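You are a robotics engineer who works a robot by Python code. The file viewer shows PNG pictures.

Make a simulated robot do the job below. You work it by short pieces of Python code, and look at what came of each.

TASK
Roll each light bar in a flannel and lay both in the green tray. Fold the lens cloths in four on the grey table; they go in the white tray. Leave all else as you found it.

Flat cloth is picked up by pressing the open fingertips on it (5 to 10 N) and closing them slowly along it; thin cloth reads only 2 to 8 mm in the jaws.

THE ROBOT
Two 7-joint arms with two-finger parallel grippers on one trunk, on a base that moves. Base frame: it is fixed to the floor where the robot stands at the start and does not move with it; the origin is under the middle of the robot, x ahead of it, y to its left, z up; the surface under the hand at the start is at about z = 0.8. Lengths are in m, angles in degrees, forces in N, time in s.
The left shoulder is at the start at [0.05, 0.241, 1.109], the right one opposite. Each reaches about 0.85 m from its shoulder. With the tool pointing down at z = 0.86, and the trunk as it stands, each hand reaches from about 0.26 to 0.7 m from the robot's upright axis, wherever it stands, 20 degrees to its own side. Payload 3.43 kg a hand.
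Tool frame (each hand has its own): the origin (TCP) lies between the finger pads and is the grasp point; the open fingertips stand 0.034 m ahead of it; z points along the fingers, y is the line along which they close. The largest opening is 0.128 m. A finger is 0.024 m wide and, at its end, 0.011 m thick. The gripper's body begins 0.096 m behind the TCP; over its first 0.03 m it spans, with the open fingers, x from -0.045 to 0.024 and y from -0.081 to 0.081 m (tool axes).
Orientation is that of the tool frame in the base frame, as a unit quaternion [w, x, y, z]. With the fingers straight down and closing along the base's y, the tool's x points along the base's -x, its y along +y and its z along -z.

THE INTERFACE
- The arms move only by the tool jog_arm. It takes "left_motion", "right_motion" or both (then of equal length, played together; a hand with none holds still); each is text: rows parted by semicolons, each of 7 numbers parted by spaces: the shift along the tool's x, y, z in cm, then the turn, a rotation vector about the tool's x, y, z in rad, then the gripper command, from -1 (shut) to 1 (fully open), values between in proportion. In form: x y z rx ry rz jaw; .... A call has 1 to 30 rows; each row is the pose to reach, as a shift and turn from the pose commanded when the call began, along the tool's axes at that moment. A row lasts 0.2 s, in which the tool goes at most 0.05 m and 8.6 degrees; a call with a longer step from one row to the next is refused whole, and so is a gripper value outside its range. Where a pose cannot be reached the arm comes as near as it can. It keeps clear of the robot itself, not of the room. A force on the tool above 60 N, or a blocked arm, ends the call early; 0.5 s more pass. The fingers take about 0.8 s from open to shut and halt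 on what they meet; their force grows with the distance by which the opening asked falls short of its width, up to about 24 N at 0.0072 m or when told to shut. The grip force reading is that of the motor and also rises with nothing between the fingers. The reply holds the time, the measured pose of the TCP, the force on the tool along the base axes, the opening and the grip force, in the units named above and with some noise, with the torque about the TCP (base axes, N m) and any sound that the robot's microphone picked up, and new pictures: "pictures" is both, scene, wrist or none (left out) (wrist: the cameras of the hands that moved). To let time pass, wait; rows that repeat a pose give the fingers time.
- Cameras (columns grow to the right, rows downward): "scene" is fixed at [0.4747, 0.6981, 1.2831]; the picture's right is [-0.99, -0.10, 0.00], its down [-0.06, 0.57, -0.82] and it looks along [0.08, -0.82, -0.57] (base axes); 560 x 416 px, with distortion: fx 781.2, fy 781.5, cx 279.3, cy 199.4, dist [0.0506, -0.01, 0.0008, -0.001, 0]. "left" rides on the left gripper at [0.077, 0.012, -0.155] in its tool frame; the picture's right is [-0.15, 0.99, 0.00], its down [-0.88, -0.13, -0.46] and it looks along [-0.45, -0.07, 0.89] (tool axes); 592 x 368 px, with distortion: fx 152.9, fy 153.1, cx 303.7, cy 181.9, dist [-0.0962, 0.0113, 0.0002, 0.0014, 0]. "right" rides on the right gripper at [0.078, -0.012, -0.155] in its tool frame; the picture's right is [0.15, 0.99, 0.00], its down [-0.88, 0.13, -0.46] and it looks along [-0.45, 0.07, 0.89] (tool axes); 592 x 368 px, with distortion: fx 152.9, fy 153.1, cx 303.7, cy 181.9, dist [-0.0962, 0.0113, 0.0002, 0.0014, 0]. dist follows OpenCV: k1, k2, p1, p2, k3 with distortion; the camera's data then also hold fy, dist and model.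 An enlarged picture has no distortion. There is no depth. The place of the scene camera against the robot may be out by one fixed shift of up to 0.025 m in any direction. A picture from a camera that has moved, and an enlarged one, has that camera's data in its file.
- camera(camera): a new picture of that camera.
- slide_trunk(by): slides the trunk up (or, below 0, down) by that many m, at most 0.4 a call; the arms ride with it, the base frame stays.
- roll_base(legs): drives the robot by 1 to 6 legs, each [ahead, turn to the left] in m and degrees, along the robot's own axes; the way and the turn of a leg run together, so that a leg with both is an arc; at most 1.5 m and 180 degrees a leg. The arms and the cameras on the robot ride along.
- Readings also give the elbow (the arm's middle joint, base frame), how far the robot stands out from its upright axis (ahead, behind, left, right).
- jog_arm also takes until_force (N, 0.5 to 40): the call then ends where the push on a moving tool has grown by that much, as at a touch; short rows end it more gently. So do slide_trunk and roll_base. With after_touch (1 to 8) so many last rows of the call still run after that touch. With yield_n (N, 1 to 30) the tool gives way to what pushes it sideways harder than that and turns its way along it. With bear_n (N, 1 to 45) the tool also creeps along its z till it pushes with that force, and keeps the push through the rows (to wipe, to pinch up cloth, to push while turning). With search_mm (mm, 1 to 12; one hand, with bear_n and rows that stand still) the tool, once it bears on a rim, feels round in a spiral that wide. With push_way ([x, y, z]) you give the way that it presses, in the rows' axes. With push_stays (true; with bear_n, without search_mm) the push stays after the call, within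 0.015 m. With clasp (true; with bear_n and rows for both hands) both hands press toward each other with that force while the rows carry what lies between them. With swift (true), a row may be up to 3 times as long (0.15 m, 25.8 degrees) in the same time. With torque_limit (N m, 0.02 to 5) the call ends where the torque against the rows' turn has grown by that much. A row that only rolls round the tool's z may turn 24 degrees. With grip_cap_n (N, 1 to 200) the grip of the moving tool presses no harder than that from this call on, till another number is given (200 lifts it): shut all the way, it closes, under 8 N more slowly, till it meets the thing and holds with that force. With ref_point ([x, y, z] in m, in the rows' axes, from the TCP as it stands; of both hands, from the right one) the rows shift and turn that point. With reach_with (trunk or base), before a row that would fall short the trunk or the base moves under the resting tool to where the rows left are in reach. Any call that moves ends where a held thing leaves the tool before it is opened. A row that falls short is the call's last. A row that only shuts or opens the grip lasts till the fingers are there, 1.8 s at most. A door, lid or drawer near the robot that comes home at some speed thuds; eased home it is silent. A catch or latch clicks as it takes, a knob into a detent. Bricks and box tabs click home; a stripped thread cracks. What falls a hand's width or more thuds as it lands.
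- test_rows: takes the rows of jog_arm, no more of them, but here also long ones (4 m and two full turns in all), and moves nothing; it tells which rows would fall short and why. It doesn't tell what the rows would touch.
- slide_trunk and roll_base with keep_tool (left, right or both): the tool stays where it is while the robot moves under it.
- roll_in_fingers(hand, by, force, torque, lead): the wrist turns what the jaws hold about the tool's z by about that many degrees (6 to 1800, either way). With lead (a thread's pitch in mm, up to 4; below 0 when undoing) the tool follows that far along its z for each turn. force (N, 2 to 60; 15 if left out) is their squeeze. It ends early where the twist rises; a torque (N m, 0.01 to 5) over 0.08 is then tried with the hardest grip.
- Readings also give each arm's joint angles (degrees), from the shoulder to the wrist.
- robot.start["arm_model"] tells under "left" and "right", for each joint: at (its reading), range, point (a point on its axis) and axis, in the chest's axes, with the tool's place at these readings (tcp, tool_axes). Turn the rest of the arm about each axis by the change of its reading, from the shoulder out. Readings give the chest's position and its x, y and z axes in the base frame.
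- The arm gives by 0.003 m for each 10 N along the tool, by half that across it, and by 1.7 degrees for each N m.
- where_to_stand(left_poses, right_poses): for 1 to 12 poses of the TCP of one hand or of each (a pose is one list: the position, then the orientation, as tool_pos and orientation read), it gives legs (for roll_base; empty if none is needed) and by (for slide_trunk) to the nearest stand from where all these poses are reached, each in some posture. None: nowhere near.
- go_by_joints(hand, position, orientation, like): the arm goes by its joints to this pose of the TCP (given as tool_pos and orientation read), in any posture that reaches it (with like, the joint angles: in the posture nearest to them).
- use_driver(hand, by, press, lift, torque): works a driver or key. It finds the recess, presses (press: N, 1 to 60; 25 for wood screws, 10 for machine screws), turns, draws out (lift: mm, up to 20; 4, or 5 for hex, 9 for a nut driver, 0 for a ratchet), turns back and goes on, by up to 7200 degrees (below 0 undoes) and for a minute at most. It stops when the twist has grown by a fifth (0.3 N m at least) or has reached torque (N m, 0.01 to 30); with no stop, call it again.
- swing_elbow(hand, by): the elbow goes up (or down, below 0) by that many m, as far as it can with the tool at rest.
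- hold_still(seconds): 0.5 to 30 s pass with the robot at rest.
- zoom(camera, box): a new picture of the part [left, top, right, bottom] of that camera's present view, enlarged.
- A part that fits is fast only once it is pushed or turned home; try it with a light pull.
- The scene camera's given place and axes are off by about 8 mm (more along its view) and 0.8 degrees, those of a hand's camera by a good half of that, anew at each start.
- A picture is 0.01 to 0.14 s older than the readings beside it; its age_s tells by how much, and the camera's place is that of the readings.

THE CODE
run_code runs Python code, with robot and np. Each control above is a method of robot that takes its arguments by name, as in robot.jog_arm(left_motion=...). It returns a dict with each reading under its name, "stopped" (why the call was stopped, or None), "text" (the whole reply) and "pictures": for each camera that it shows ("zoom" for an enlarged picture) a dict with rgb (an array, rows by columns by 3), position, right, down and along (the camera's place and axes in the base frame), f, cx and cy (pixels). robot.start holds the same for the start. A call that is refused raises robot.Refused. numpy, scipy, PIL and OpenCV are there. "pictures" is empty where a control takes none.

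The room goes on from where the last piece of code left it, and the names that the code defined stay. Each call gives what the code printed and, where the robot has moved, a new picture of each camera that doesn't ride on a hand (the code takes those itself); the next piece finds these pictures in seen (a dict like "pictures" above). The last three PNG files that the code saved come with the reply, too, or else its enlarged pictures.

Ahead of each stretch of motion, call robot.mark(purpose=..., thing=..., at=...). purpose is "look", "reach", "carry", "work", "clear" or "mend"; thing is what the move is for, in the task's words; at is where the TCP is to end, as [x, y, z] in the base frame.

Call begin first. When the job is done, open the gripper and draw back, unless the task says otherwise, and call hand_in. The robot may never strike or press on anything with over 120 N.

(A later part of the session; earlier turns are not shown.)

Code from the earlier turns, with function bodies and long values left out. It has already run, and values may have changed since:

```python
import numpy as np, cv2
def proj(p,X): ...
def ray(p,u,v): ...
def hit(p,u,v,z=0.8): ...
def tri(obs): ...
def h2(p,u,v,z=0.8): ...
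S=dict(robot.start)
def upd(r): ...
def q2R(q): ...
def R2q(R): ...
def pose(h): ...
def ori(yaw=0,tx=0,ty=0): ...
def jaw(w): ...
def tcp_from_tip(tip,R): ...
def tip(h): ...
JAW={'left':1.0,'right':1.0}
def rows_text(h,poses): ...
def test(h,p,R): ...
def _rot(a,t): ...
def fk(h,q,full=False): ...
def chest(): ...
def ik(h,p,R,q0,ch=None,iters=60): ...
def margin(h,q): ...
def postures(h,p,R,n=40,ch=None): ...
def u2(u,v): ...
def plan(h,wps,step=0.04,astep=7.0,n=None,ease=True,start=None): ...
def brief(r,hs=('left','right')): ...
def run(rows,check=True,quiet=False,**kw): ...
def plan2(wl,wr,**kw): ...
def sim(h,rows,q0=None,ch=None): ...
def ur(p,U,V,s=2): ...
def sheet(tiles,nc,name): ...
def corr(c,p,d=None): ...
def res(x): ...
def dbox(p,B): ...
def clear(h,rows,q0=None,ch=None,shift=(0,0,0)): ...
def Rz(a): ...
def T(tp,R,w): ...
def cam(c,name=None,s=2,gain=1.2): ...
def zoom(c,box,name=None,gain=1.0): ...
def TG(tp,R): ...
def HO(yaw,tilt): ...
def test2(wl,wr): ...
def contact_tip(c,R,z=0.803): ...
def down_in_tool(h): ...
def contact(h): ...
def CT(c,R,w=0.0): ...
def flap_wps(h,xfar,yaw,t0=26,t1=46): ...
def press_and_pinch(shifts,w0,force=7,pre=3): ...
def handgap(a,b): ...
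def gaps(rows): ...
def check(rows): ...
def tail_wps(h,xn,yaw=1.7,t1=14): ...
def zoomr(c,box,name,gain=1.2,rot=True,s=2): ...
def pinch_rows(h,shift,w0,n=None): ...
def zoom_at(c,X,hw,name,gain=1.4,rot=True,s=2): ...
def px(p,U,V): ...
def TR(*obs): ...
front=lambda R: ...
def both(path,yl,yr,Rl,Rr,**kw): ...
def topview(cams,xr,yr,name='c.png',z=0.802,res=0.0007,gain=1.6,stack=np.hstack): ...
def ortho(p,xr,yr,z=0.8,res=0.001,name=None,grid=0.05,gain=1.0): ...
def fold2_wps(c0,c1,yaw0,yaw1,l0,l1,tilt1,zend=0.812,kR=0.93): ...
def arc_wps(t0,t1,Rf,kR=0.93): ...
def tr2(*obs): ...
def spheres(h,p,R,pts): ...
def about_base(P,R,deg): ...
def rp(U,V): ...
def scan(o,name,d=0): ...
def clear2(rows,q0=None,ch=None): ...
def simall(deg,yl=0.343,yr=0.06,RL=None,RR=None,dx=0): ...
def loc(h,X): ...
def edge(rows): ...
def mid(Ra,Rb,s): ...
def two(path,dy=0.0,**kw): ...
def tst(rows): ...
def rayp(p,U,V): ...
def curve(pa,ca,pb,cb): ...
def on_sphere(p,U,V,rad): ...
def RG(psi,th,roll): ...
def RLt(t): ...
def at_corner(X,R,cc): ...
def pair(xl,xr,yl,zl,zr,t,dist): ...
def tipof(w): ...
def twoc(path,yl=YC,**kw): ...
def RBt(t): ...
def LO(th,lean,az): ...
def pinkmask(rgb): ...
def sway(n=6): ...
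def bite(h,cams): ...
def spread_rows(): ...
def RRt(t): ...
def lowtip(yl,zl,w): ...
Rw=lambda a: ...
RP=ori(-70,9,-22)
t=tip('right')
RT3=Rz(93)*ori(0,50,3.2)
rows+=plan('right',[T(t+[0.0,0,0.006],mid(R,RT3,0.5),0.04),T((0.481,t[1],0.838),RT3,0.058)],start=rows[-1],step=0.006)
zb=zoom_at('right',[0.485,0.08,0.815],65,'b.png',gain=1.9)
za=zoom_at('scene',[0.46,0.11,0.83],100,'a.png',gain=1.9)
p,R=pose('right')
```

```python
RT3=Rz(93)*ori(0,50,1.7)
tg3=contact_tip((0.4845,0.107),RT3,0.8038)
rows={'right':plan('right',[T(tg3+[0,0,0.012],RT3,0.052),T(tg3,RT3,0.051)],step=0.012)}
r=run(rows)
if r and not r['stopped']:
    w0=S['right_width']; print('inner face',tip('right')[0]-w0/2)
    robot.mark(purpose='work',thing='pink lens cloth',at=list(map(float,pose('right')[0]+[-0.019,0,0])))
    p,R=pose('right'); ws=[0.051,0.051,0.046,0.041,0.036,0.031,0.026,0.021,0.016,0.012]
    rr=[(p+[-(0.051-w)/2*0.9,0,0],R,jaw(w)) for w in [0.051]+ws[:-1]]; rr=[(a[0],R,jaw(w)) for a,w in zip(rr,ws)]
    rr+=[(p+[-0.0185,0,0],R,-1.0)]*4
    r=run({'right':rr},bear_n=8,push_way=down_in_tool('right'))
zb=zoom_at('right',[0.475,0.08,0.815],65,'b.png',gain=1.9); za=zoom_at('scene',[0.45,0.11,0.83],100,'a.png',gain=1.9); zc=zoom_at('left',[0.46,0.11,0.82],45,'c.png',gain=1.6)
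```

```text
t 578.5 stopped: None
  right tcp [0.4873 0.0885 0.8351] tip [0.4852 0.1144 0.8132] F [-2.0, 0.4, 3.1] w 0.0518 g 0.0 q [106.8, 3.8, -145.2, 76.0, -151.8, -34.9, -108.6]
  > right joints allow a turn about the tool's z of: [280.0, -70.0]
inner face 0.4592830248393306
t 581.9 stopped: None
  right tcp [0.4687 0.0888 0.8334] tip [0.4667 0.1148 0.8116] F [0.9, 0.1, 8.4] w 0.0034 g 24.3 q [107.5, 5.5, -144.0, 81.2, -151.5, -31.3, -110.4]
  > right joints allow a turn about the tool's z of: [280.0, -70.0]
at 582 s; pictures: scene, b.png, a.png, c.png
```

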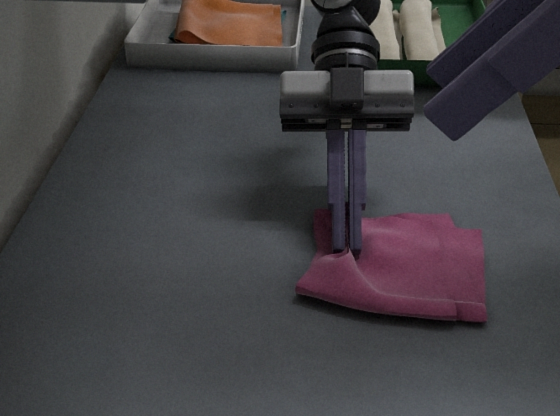

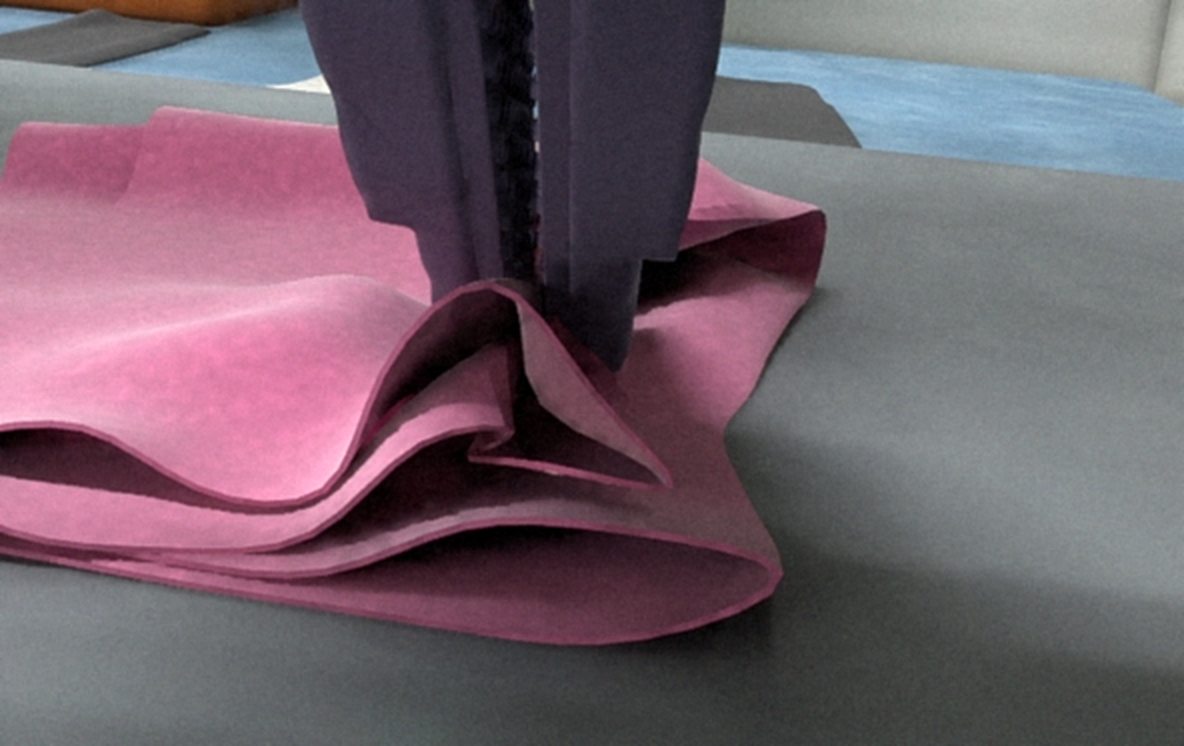

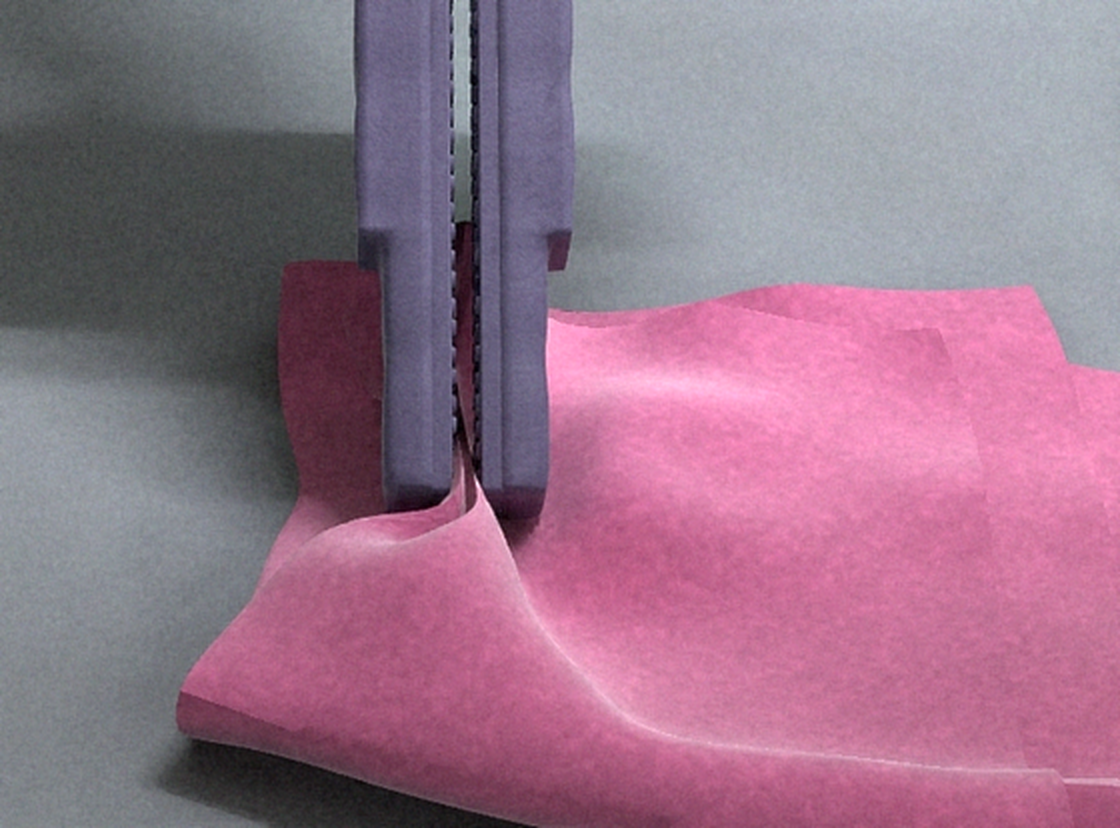

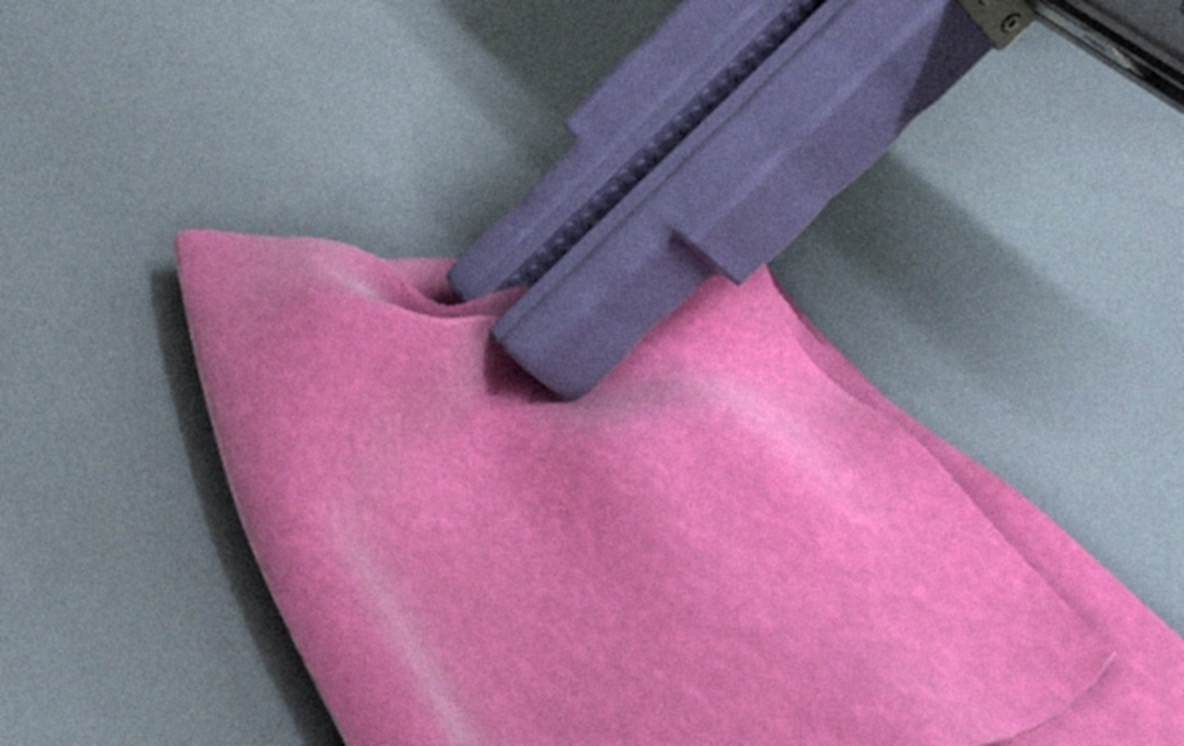

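```python
p,R=pose('right'); t=tip('right')
rows=[(p+[0,0,0.003],R,-1.0),(p+[0.003,0,0.005],R,-1.0),(p+[0.007,0,0.006],R,-1.0),(p+[0.010,0,0.006],R,jaw(0.014)),(p+[0.016,0,0.006],R,jaw(0.03)),(p+[0.021,0,0.006],R,jaw(0.044)),(p+[0.023,0,0.007],R,jaw(0.05)),(p+[0.023,0,0.018],R,jaw(0.05)),(p+[0.02,0,0.03],R,jaw(0.05)),(p+[0.018,0,0.036],R,jaw(0.05))]
robot.mark(purpose='mend',thing='pink lens cloth',at=list(map(float,rows[-1][0])))
r=run({'right':rows})
zb=zoom_at('right',[0.47,0.08,0.815],70,'b.png',gain=1.9); za=zoom_at('scene',[0.42,0.11,0.82],125,'a.png',gain=1.9); zc=zoom_at('left',[0.43,0.11,0.81],60,'c.png',gain=1.6)
```

```text
t 584.2 stopped: None
  right tcp [0.486  0.0892 0.866 ] tip [0.4839 0.1151 0.844 ] F [-1.0, -1.3, -1.5] w 0.05 g 0.0 q [111.4, 4.1, -145.2, 78.5, -151.9, -35.7, -106.1]
  > right joints allow a turn about the tool's z of: [280.0, -70.0]
at 584 s; pictures: scene, b.png, a.png, c.png
```

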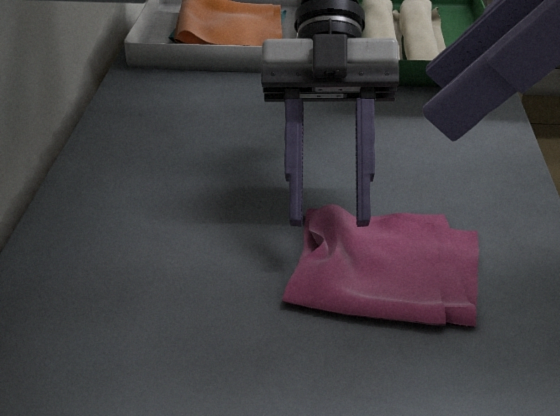

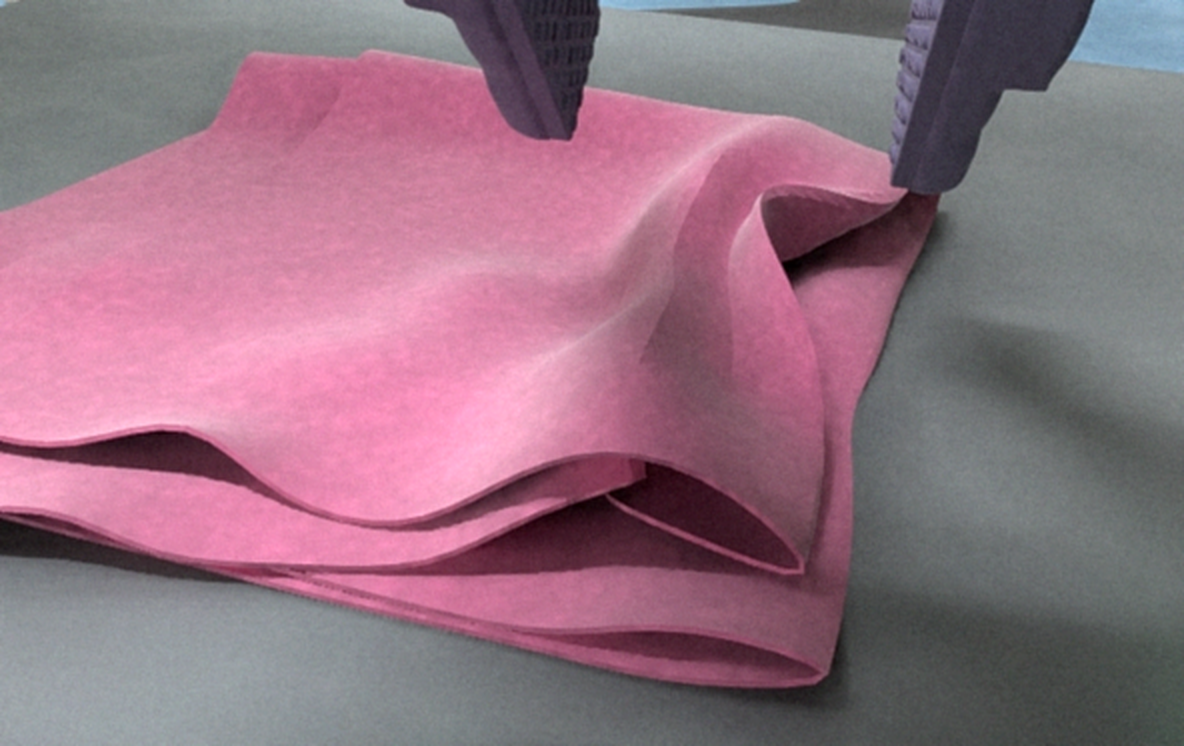

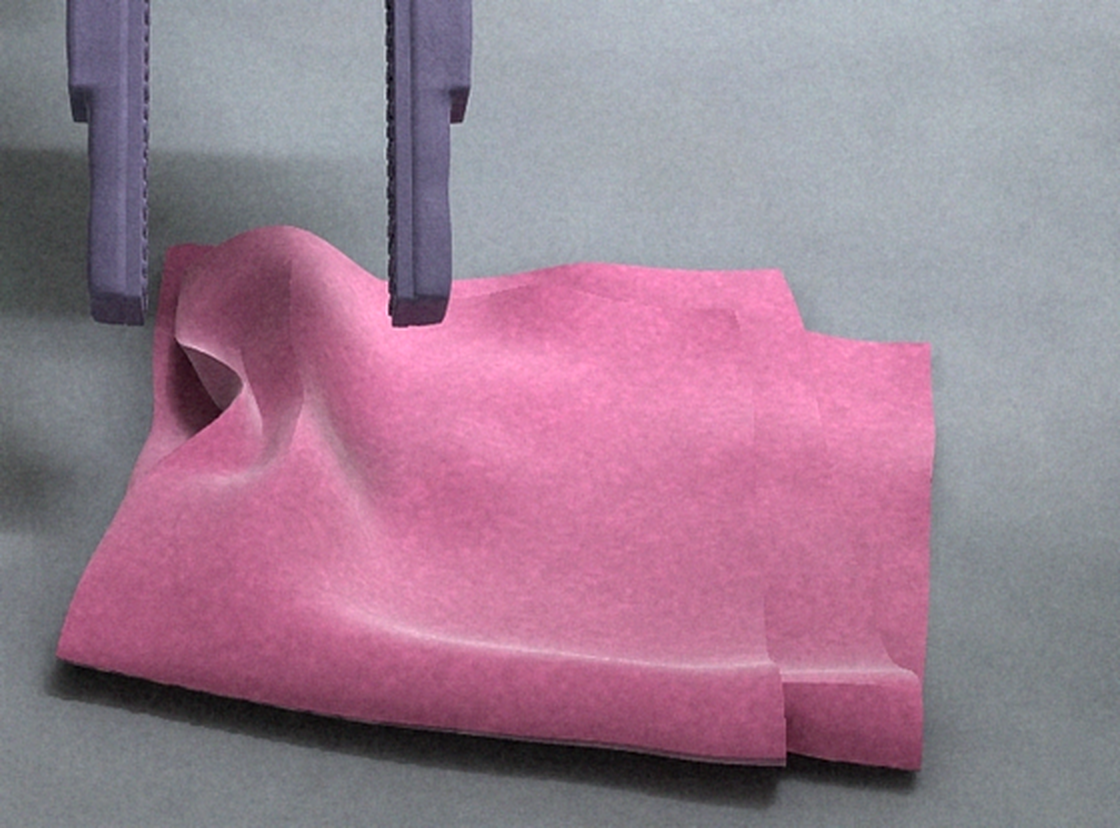

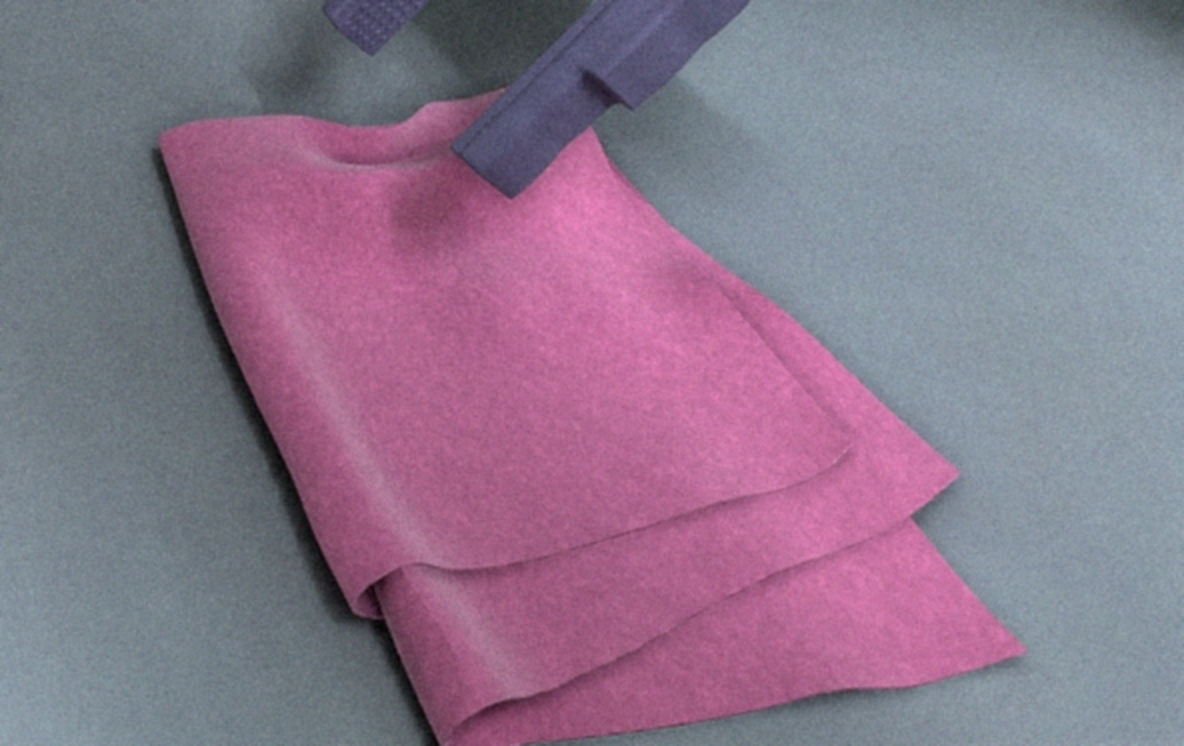

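```python
print('crest'); curve(za,[(178,342),(210,355),(235,370),(243,390),(225,410),(195,435)],zb,[(805,570),(822,470),(820,390),(808,330),(785,275),(765,225),(762,200),(775,187),(800,185),(850,190),(905,192)])
print('upper nose end',TR((za,178,275),(zb,803,571)),'lower nose end',TR((za,165,248),(zb,828,675)))
print('closed corner',TR((za,57,655),(zc,160,135)),'crease near',TR((za,785,760),(zc,355,605)))
print('ridge'); curve(za,[(290,232),(292,300),(303,380),(320,430)],zb,[(600,455),(630,400),(650,340),(670,270),(690,190),(730,135),(780,117)])
topview(['scene','left'],(0.30,0.56),(-0.01,0.24),'b.png',res=0.0005)
```

```text
crest
   [0.5035 0.0653 0.7999] 0.0
   [0.4949 0.0961 0.8199] 0.0
   [0.4889 0.1124 0.8286] 0.0
   [0.487  0.1149 0.8254] 0.2
   [0.4907 0.1119 0.8176] 0.1
   [0.497  0.1084 0.8077] 0.0
upper nose end (array([0.5042, 0.0498, 0.8073]), np.float64(2.3)) lower nose end (array([0.5084, 0.0368, 0.8053]), np.float64(1.1))
closed corner (array([0.519 , 0.1818, 0.8088]), np.float64(0.1)) crease near (array([0.3799, 0.1991, 0.8104]), np.float64(0.5))
ridge
   [0.4799 0.0517 0.8221] 0.0
   [0.4783 0.0789 0.8232] 0.0
   [0.4749 0.0929 0.8123] 0.0
   [0.4707 0.0887 0.7958] 0.0
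at 584 s; pictures: b.png
```

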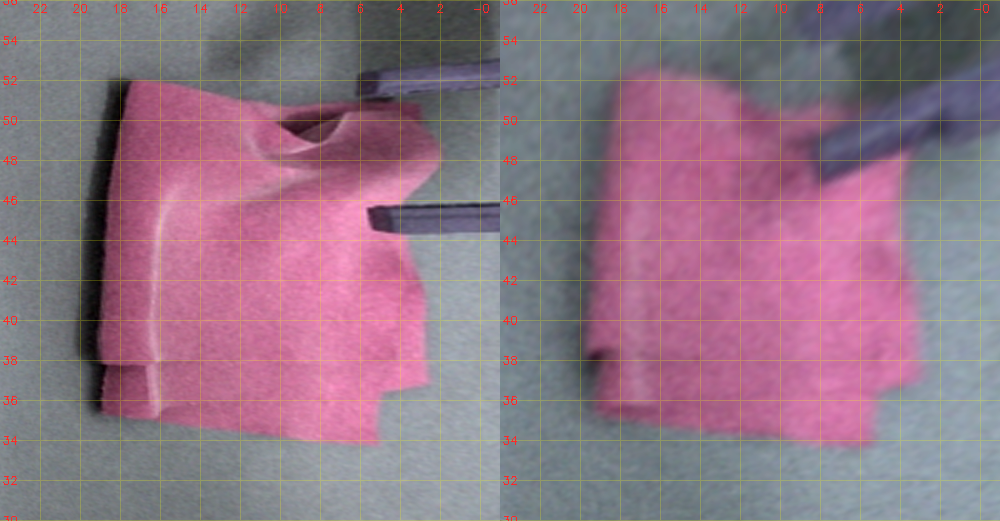

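```python
RS=Rz(90)*ori(0,50,-1.5)
cS=contact_tip((0.453,0.108),RS,0.8045)
rows={'right':plan('right',[T(cS+[0.012,0,0.03],RS,0.02),T(cS+[0.001,0,0.016],RS,0.006),T(cS,RS,0.005)],step=0.011)}
robot.mark(purpose='mend',thing='pink lens cloth',at=list(map(float,rows['right'][-1][0])))
r=run(rows)
if r and not r['stopped']:
    p,R=pose('right'); w0=S['right_width']
    ws=[0.005,0.005,0.014,0.022,0.030,0.038,0.046,0.054,0.060,0.060,0.060]
    sh=[0,0,0.001,0.0045,0.0085,0.0125,0.0165,0.0205,0.0245,0.027,0.0275]
    r=run({'right':[(p+[s,0,0],R,jaw(w)) for s,w in zip(sh,ws)]},bear_n=5,push_way=down_in_tool('right'))
    p,R=pose('right')
    r=run({'right':plan('right',[(p+[0,0,0.035],R,jaw(0.06))],step=0.02)})
zb=zoom_at('right',[0.47,0.08,0.815],70,'b.png',gain=1.9); za=zoom_at('scene',[0.42,0.11,0.82],125,'a.png',gain=1.9)
```

```text
t 585.9 stopped: None
  right tcp [0.4518 0.0892 0.8359] tip [0.4524 0.1152 0.814 ] F [-2.5, -1.6, 2.1] w 0.005 g 0.1 q [108.6, 9.5, -140.5, 91.0, -150.6, -19.8, -113.8]
  > right joints allow a turn about the tool's z of: [300.0, -60.0]
t 588.7 stopped: None
  right tcp [0.4797 0.0888 0.8336] tip [0.4802 0.115  0.8119] F [-2.5, -1.0, 4.0] w 0.0596 g 0.0 q [107.1, 7.2, -142.1, 83.3, -150.9, -25.3, -111.9]
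  > right joints allow a turn about the tool's z of: [290.0, -70.0]
t 590.1 stopped: None
  right tcp [0.4794 0.0891 0.8679] tip [0.48   0.1152 0.8461] F [-0.9, 0.8, 0.4] w 0.0596 g 0.0 q [112.6, 7.2, -142.7, 85.9, -150.5, -26.4, -108.9]
  > right joints allow a turn about the tool's z of: [280.0, -70.0]
at 590 s; pictures: scene, b.png, a.png
```

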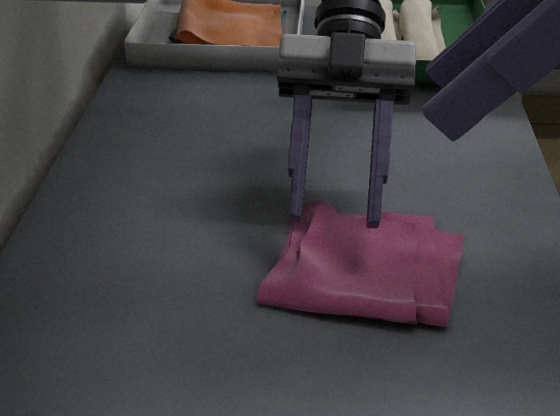

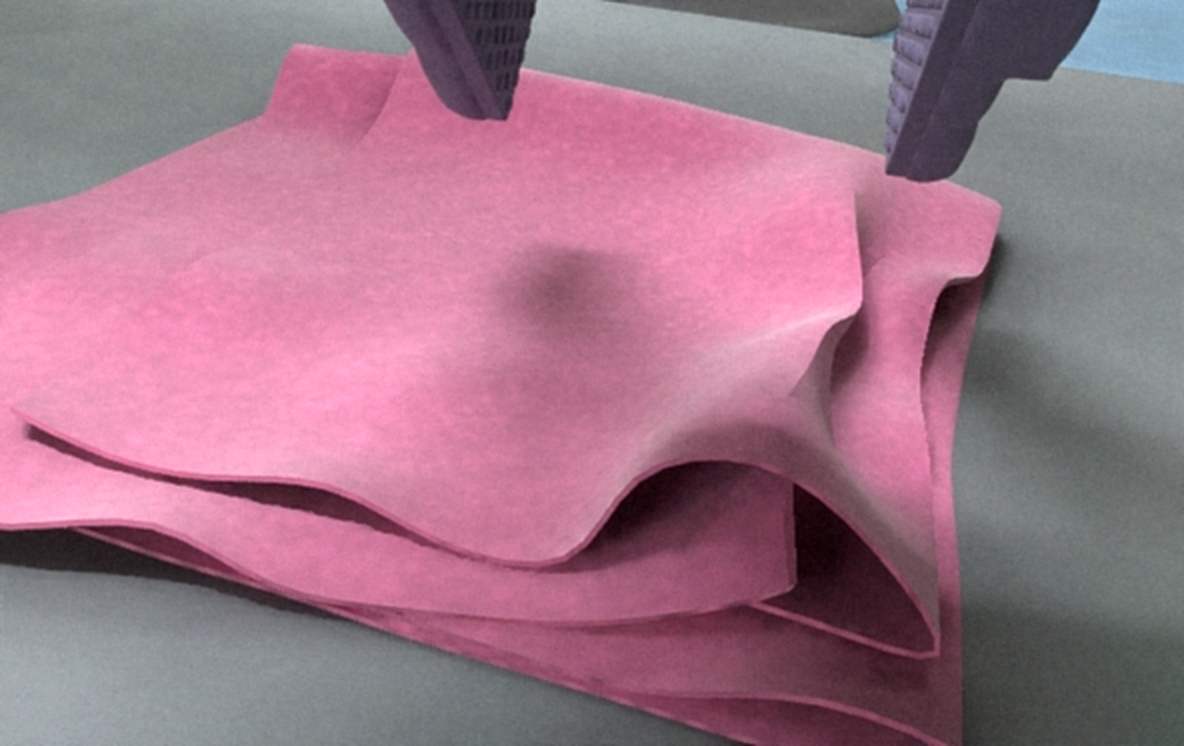

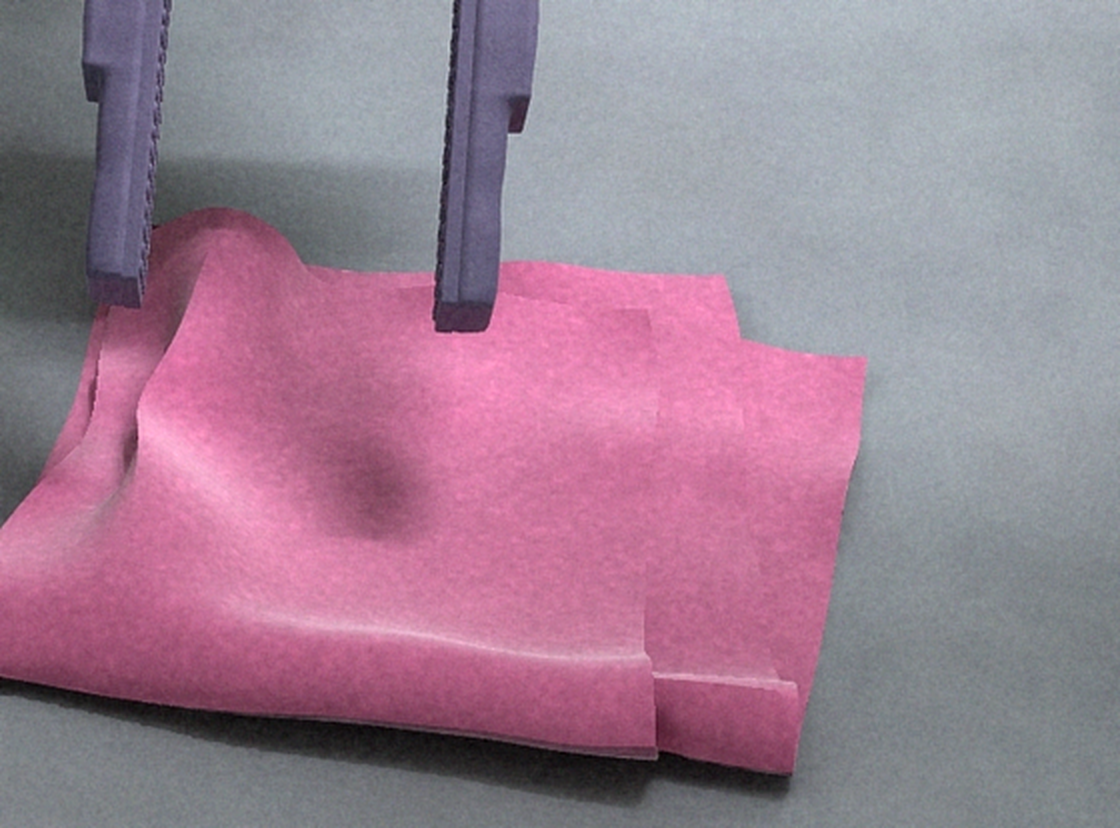

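```python
topview(['scene','left'],(0.32,0.58),(-0.01,0.24),'b.png',res=0.0005)
za=zoom_at('scene',[0.445,0.11,0.82],130,'a.png',gain=1.9); zc=zoom_at('left',[0.45,0.11,0.81],60,'c.png',gain=1.6)
```

```text
at 590 s; pictures: b.png, a.png, c.png
```

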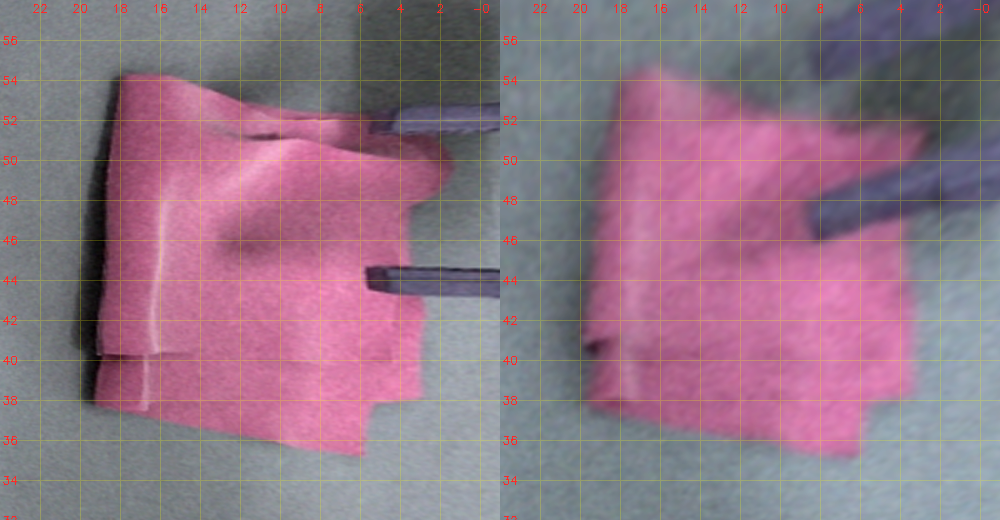

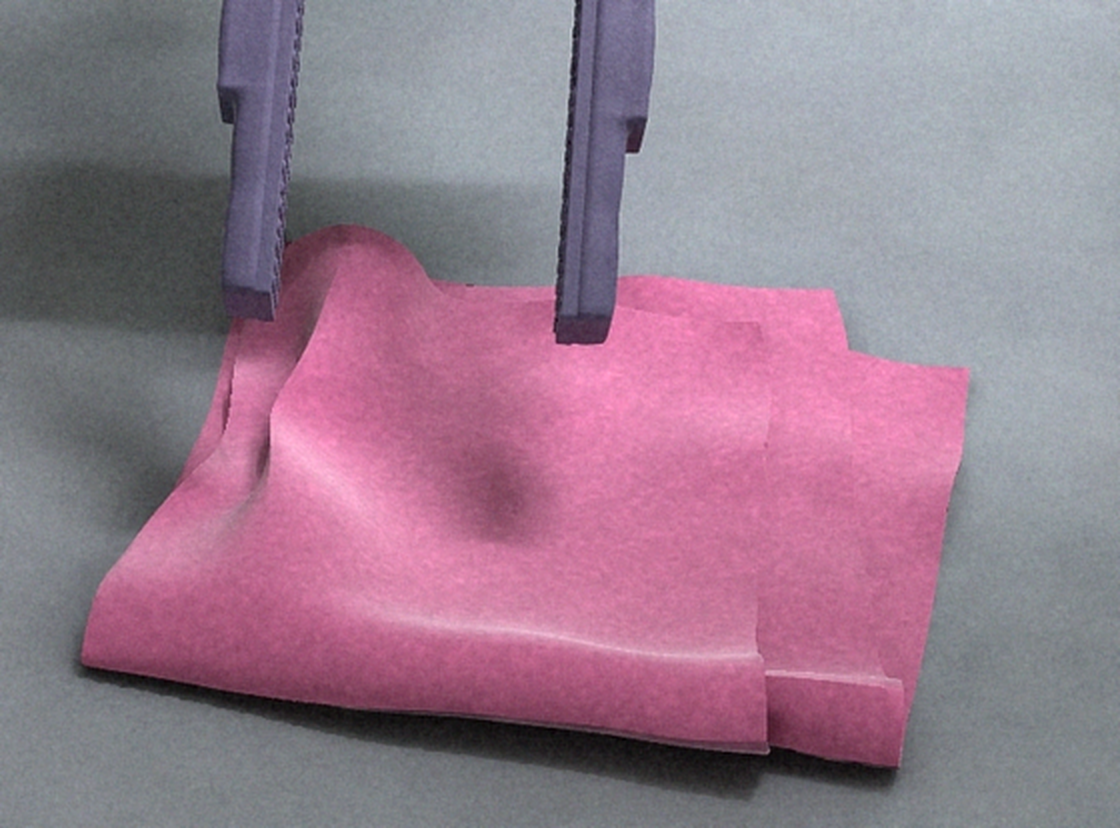

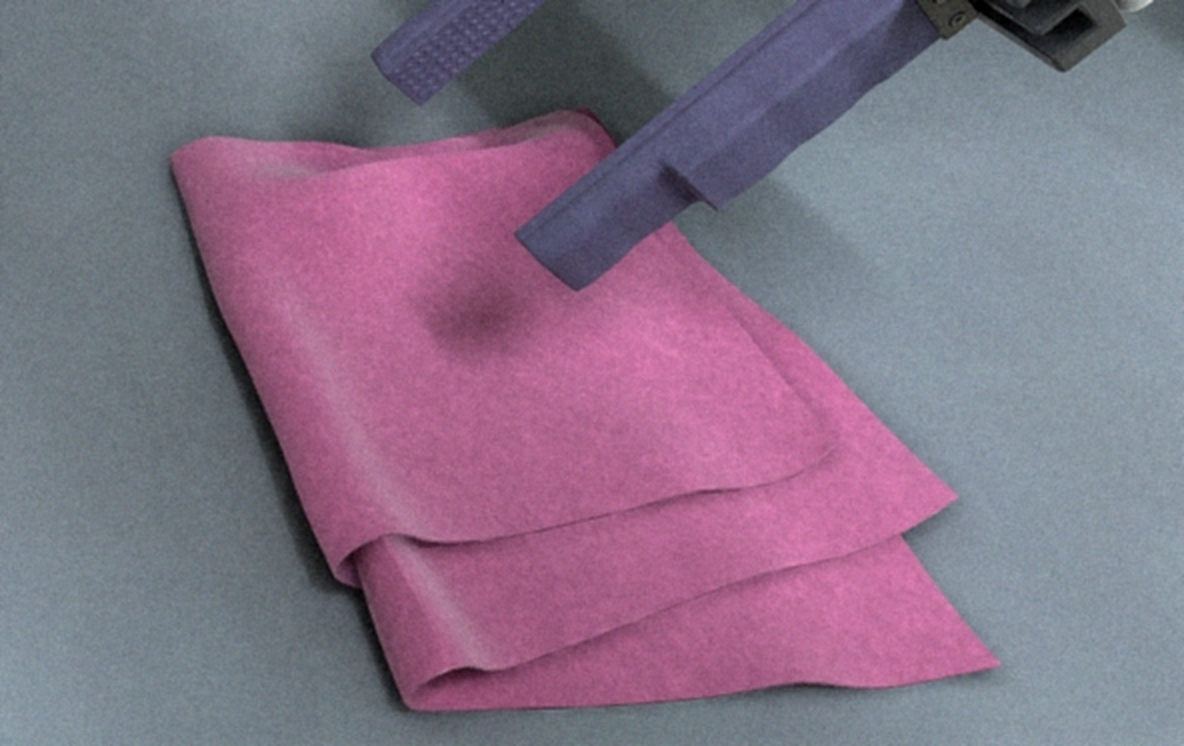

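```python
print('L4 corner',TR((za,760,323),(zc,835,447)),'L3 corner',TR((za,833,291),(zc,957,496)),'L2 corner',TR((za,968,368),(zc,999,663)))
print('L4 edge',TR((za,765,480),(zc,640,508))[0],'L3 edge'); curve(zc,[(880,542),(780,572),(680,605)],za,[(833,291),(848,350),(852,430),(870,560),(885,670)])
print('upper nose'); curve(za,[(234,370),(231,410),(222,440)],zb,[(937,650),(935,520),(925,420),(922,350),(935,295),(950,280),(980,275)])
print('pleat'); curve(za,[(335,270),(318,320),(290,375),(272,410),(268,450)],zb,[(700,462),(795,392),(812,360),(830,330),(860,305),(857,240),(853,190)])
RPin=Rz(90)*ori(0,50,-2)
cP=contact_tip((0.524,0.078),RPin,0.805)
wr=[T(cP+[-0.012,0,0.028],RPin,0.015),TG(cP+[0,0,0.012],RPin),TG(cP,RPin)]
c3=contact_tip((0.388,0.062),RP,0.806)
wl=[T((0.40,0.2,0.95),mid(pose('left')[1],RP,0.7),0.015),TG(c3+[0,0.01,0.04],RP),TG(c3,RP)]
rows={'left':plan('left',wl),'right':plan('right',wr,step=0.015)}
check(rows); N=max(map(len,rows.values())); tst({h:v+[v[-1]]*(N-len(v)) for h,v in rows.items()})
# lowest corner of the left fingertips
pts=[np.array([x,y,0.0315]) for x in (-0.012,0.012) for y in (-0.008,0.008)]
print([ (tcp_from_tip(c3,RP)+RP.apply(q)).round(4) for q in pts])
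```

```text
L4 corner (array([0.3993, 0.0559, 0.8086]), np.float64(1.8)) L3 corner (array([0.3818, 0.0375, 0.8068]), np.float64(0.1)) L2 corner (array([0.352 , 0.0617, 0.8042]), np.float64(0.8))
L4 edge [0.4    0.1154 0.8089] L3 edge
   [0.3792 0.0632 0.8035] 0.1
   [0.3798 0.0924 0.8033] 0.0
   [0.3794 0.1221 0.8045] 0.0
upper nose
   [0.5201 0.0767 0.8023] 0.0
   [0.5188 0.1013 0.8097] 0.7
   [0.5202 0.107  0.8055] 0.2
pleat
   [0.4982 0.0638 0.823 ] 0.0
   [0.5009 0.0792 0.8198] 0.1
   [0.5059 0.0969 0.8171] 0.1
   [0.5088 0.1066 0.8144] 1.0
   [0.5091 0.1163 0.8108] 0.0
left rows 15 ik True shelf clearance 0.119 at row 7 min margin 11 q end [  95.   42. -106.  121.   81.  -54.   13.] elbow [0.275 0.435 1.125]
right rows 7 ik True shelf clearance 0.056 at row 3 min margin 1 q end [ 106.    7. -145.   74. -153.  -34. -111.] elbow [ 0.336 -0.267  1.178]
hand gap 0.070 at row 14
every row is in reach
[array([0.3883, 0.0395, 0.8179]), array([0.4031, 0.0455, 0.818 ]), array([0.3802, 0.0599, 0.8082]), array([0.395 , 0.0659, 0.8084])]
at 590 s; pictures: scene
```

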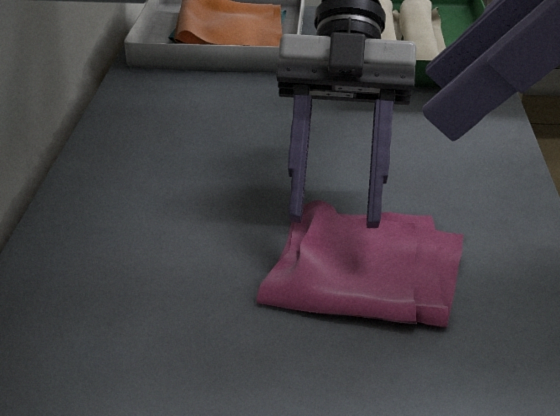

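```python
cP=contact_tip((0.520,0.08),RPin,0.805)
wr=[T(cP+[-0.01,0,0.03],RPin,0.015),TG(cP+[0.003,0,0.014],RPin),TG(cP,RPin)]
c3=contact_tip((0.389,0.068),RP,0.8045)
wl=[T((0.40,0.2,0.95),mid(pose('left')[1],RP,0.7),0.015),TG(c3+[0,0.01,0.04],RP),TG(c3,RP)]
rows={'left':plan('left',wl),'right':plan('right',wr,n=12)}
robot.mark(purpose='mend',thing='pink lens cloth',at=list(map(float,rows['left'][-1][0])))
r=run(rows)
if r and not r['stopped']:
    r=run({'right':[(*pose('right'),-1.0)]*4},bear_n=10,push_way=down_in_tool('right'),push_stays=True)
za=zoom_at('scene',[0.445,0.10,0.82],130,'a.png',gain=1.9); zc=zoom_at('left',[0.42,0.07,0.81],80,'c.png',gain=1.6); zb=zoom_at('right',[0.49,0.06,0.815],70,'b.png',gain=1.9)
```

```text
t 593.5 stopped: None
  left tcp [0.3879 0.0706 0.8401] tip [0.3931 0.0579 0.809 ] F [1.1, -1.3, 1.5] w 0.0 g 19.0 q [93.5, 43.4, -104.7, 121.3, 80.7, -54.8, 11.6]
  right tcp [0.5194 0.0625 0.8358] tip [0.5201 0.0885 0.8138] F [-1.4, -1.5, 0.8] w 0.0 g 18.2 q [106.0, 7.1, -145.2, 74.4, -153.0, -33.4, -110.6]
  > left joints allow a turn about the tool's z of: [180.0, -160.0]
  > right joints allow a turn about the tool's z of: [280.0, -60.0]
t 594.5 stopped: None
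  right tcp [0.5196 0.0626 0.8326] tip [0.5203 0.0887 0.8108] F [-2.4, -1.9, 9.0] w 0.0 g 18.1 q [105.2, 7.2, -145.0, 73.8, -153.0, -33.6, -111.1]
  > right joints allow a turn about the tool's z of: [280.0, -60.0]
at 595 s; pictures: scene, a.png, c.png, b.png
```

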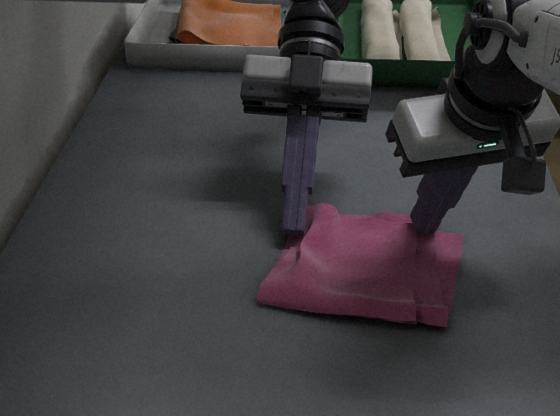

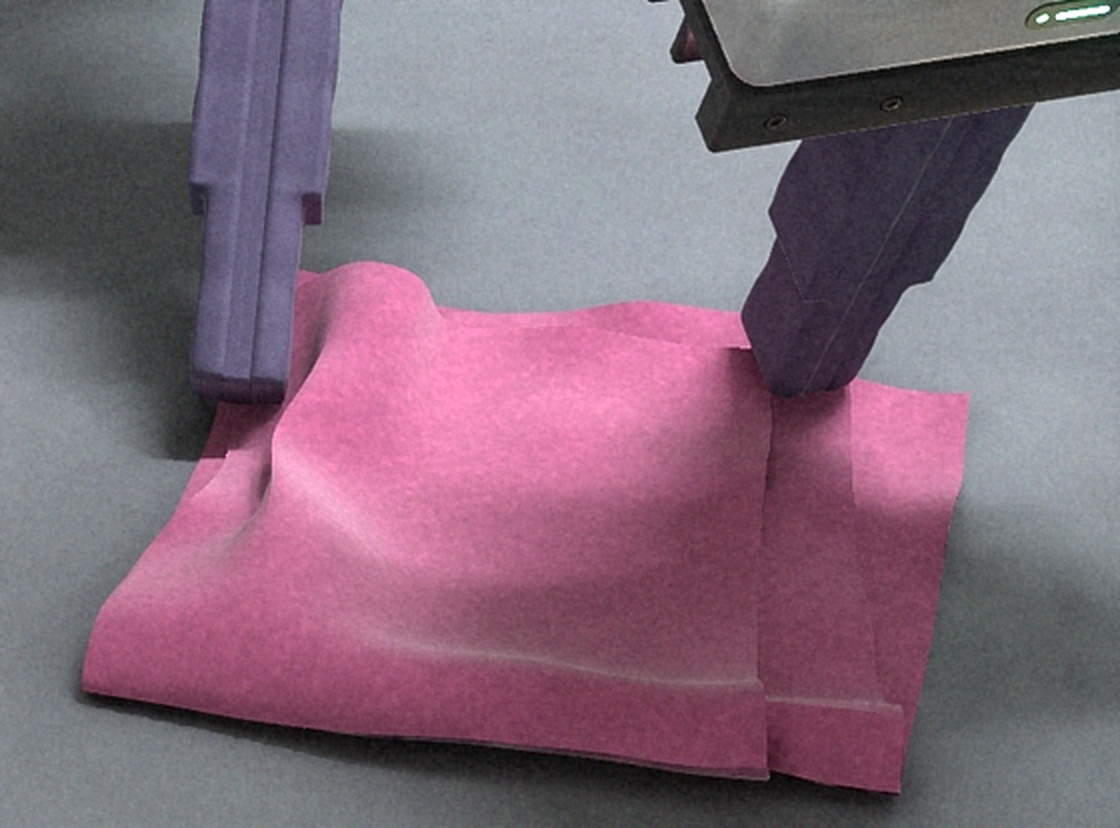

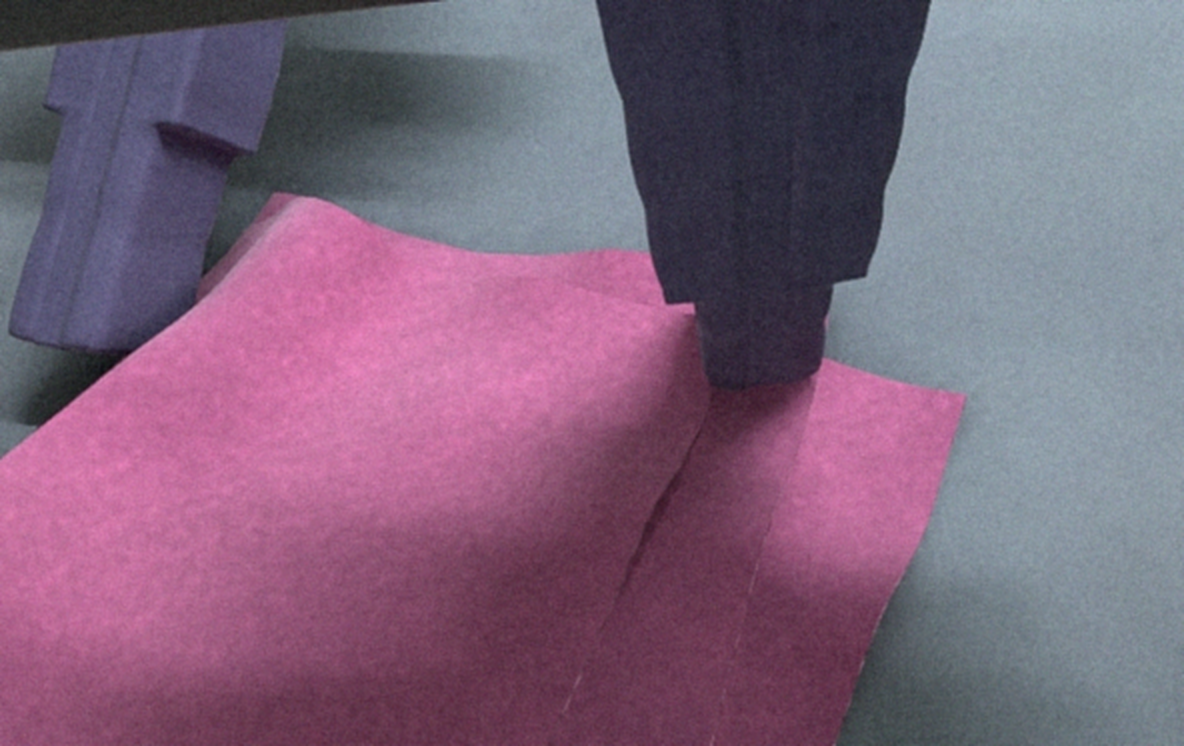

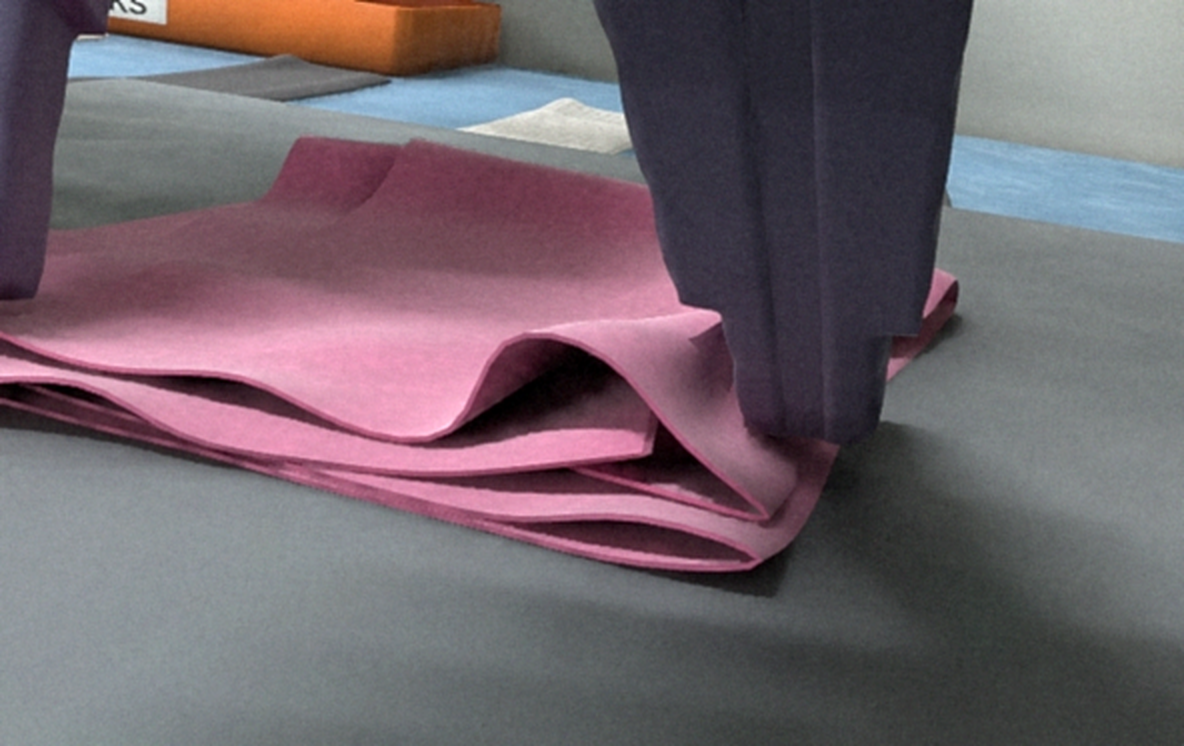

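```python
print(tip('left'),tip('right'))
ps=cam('scene','s.png')
pl=cam('left','l.png')
pr=cam('right','r.png')
```

```text
[0.3928 0.0578 0.8096] [0.5203 0.0887 0.8108]
at 595 s; pictures: s.png, l.png, r.png
```

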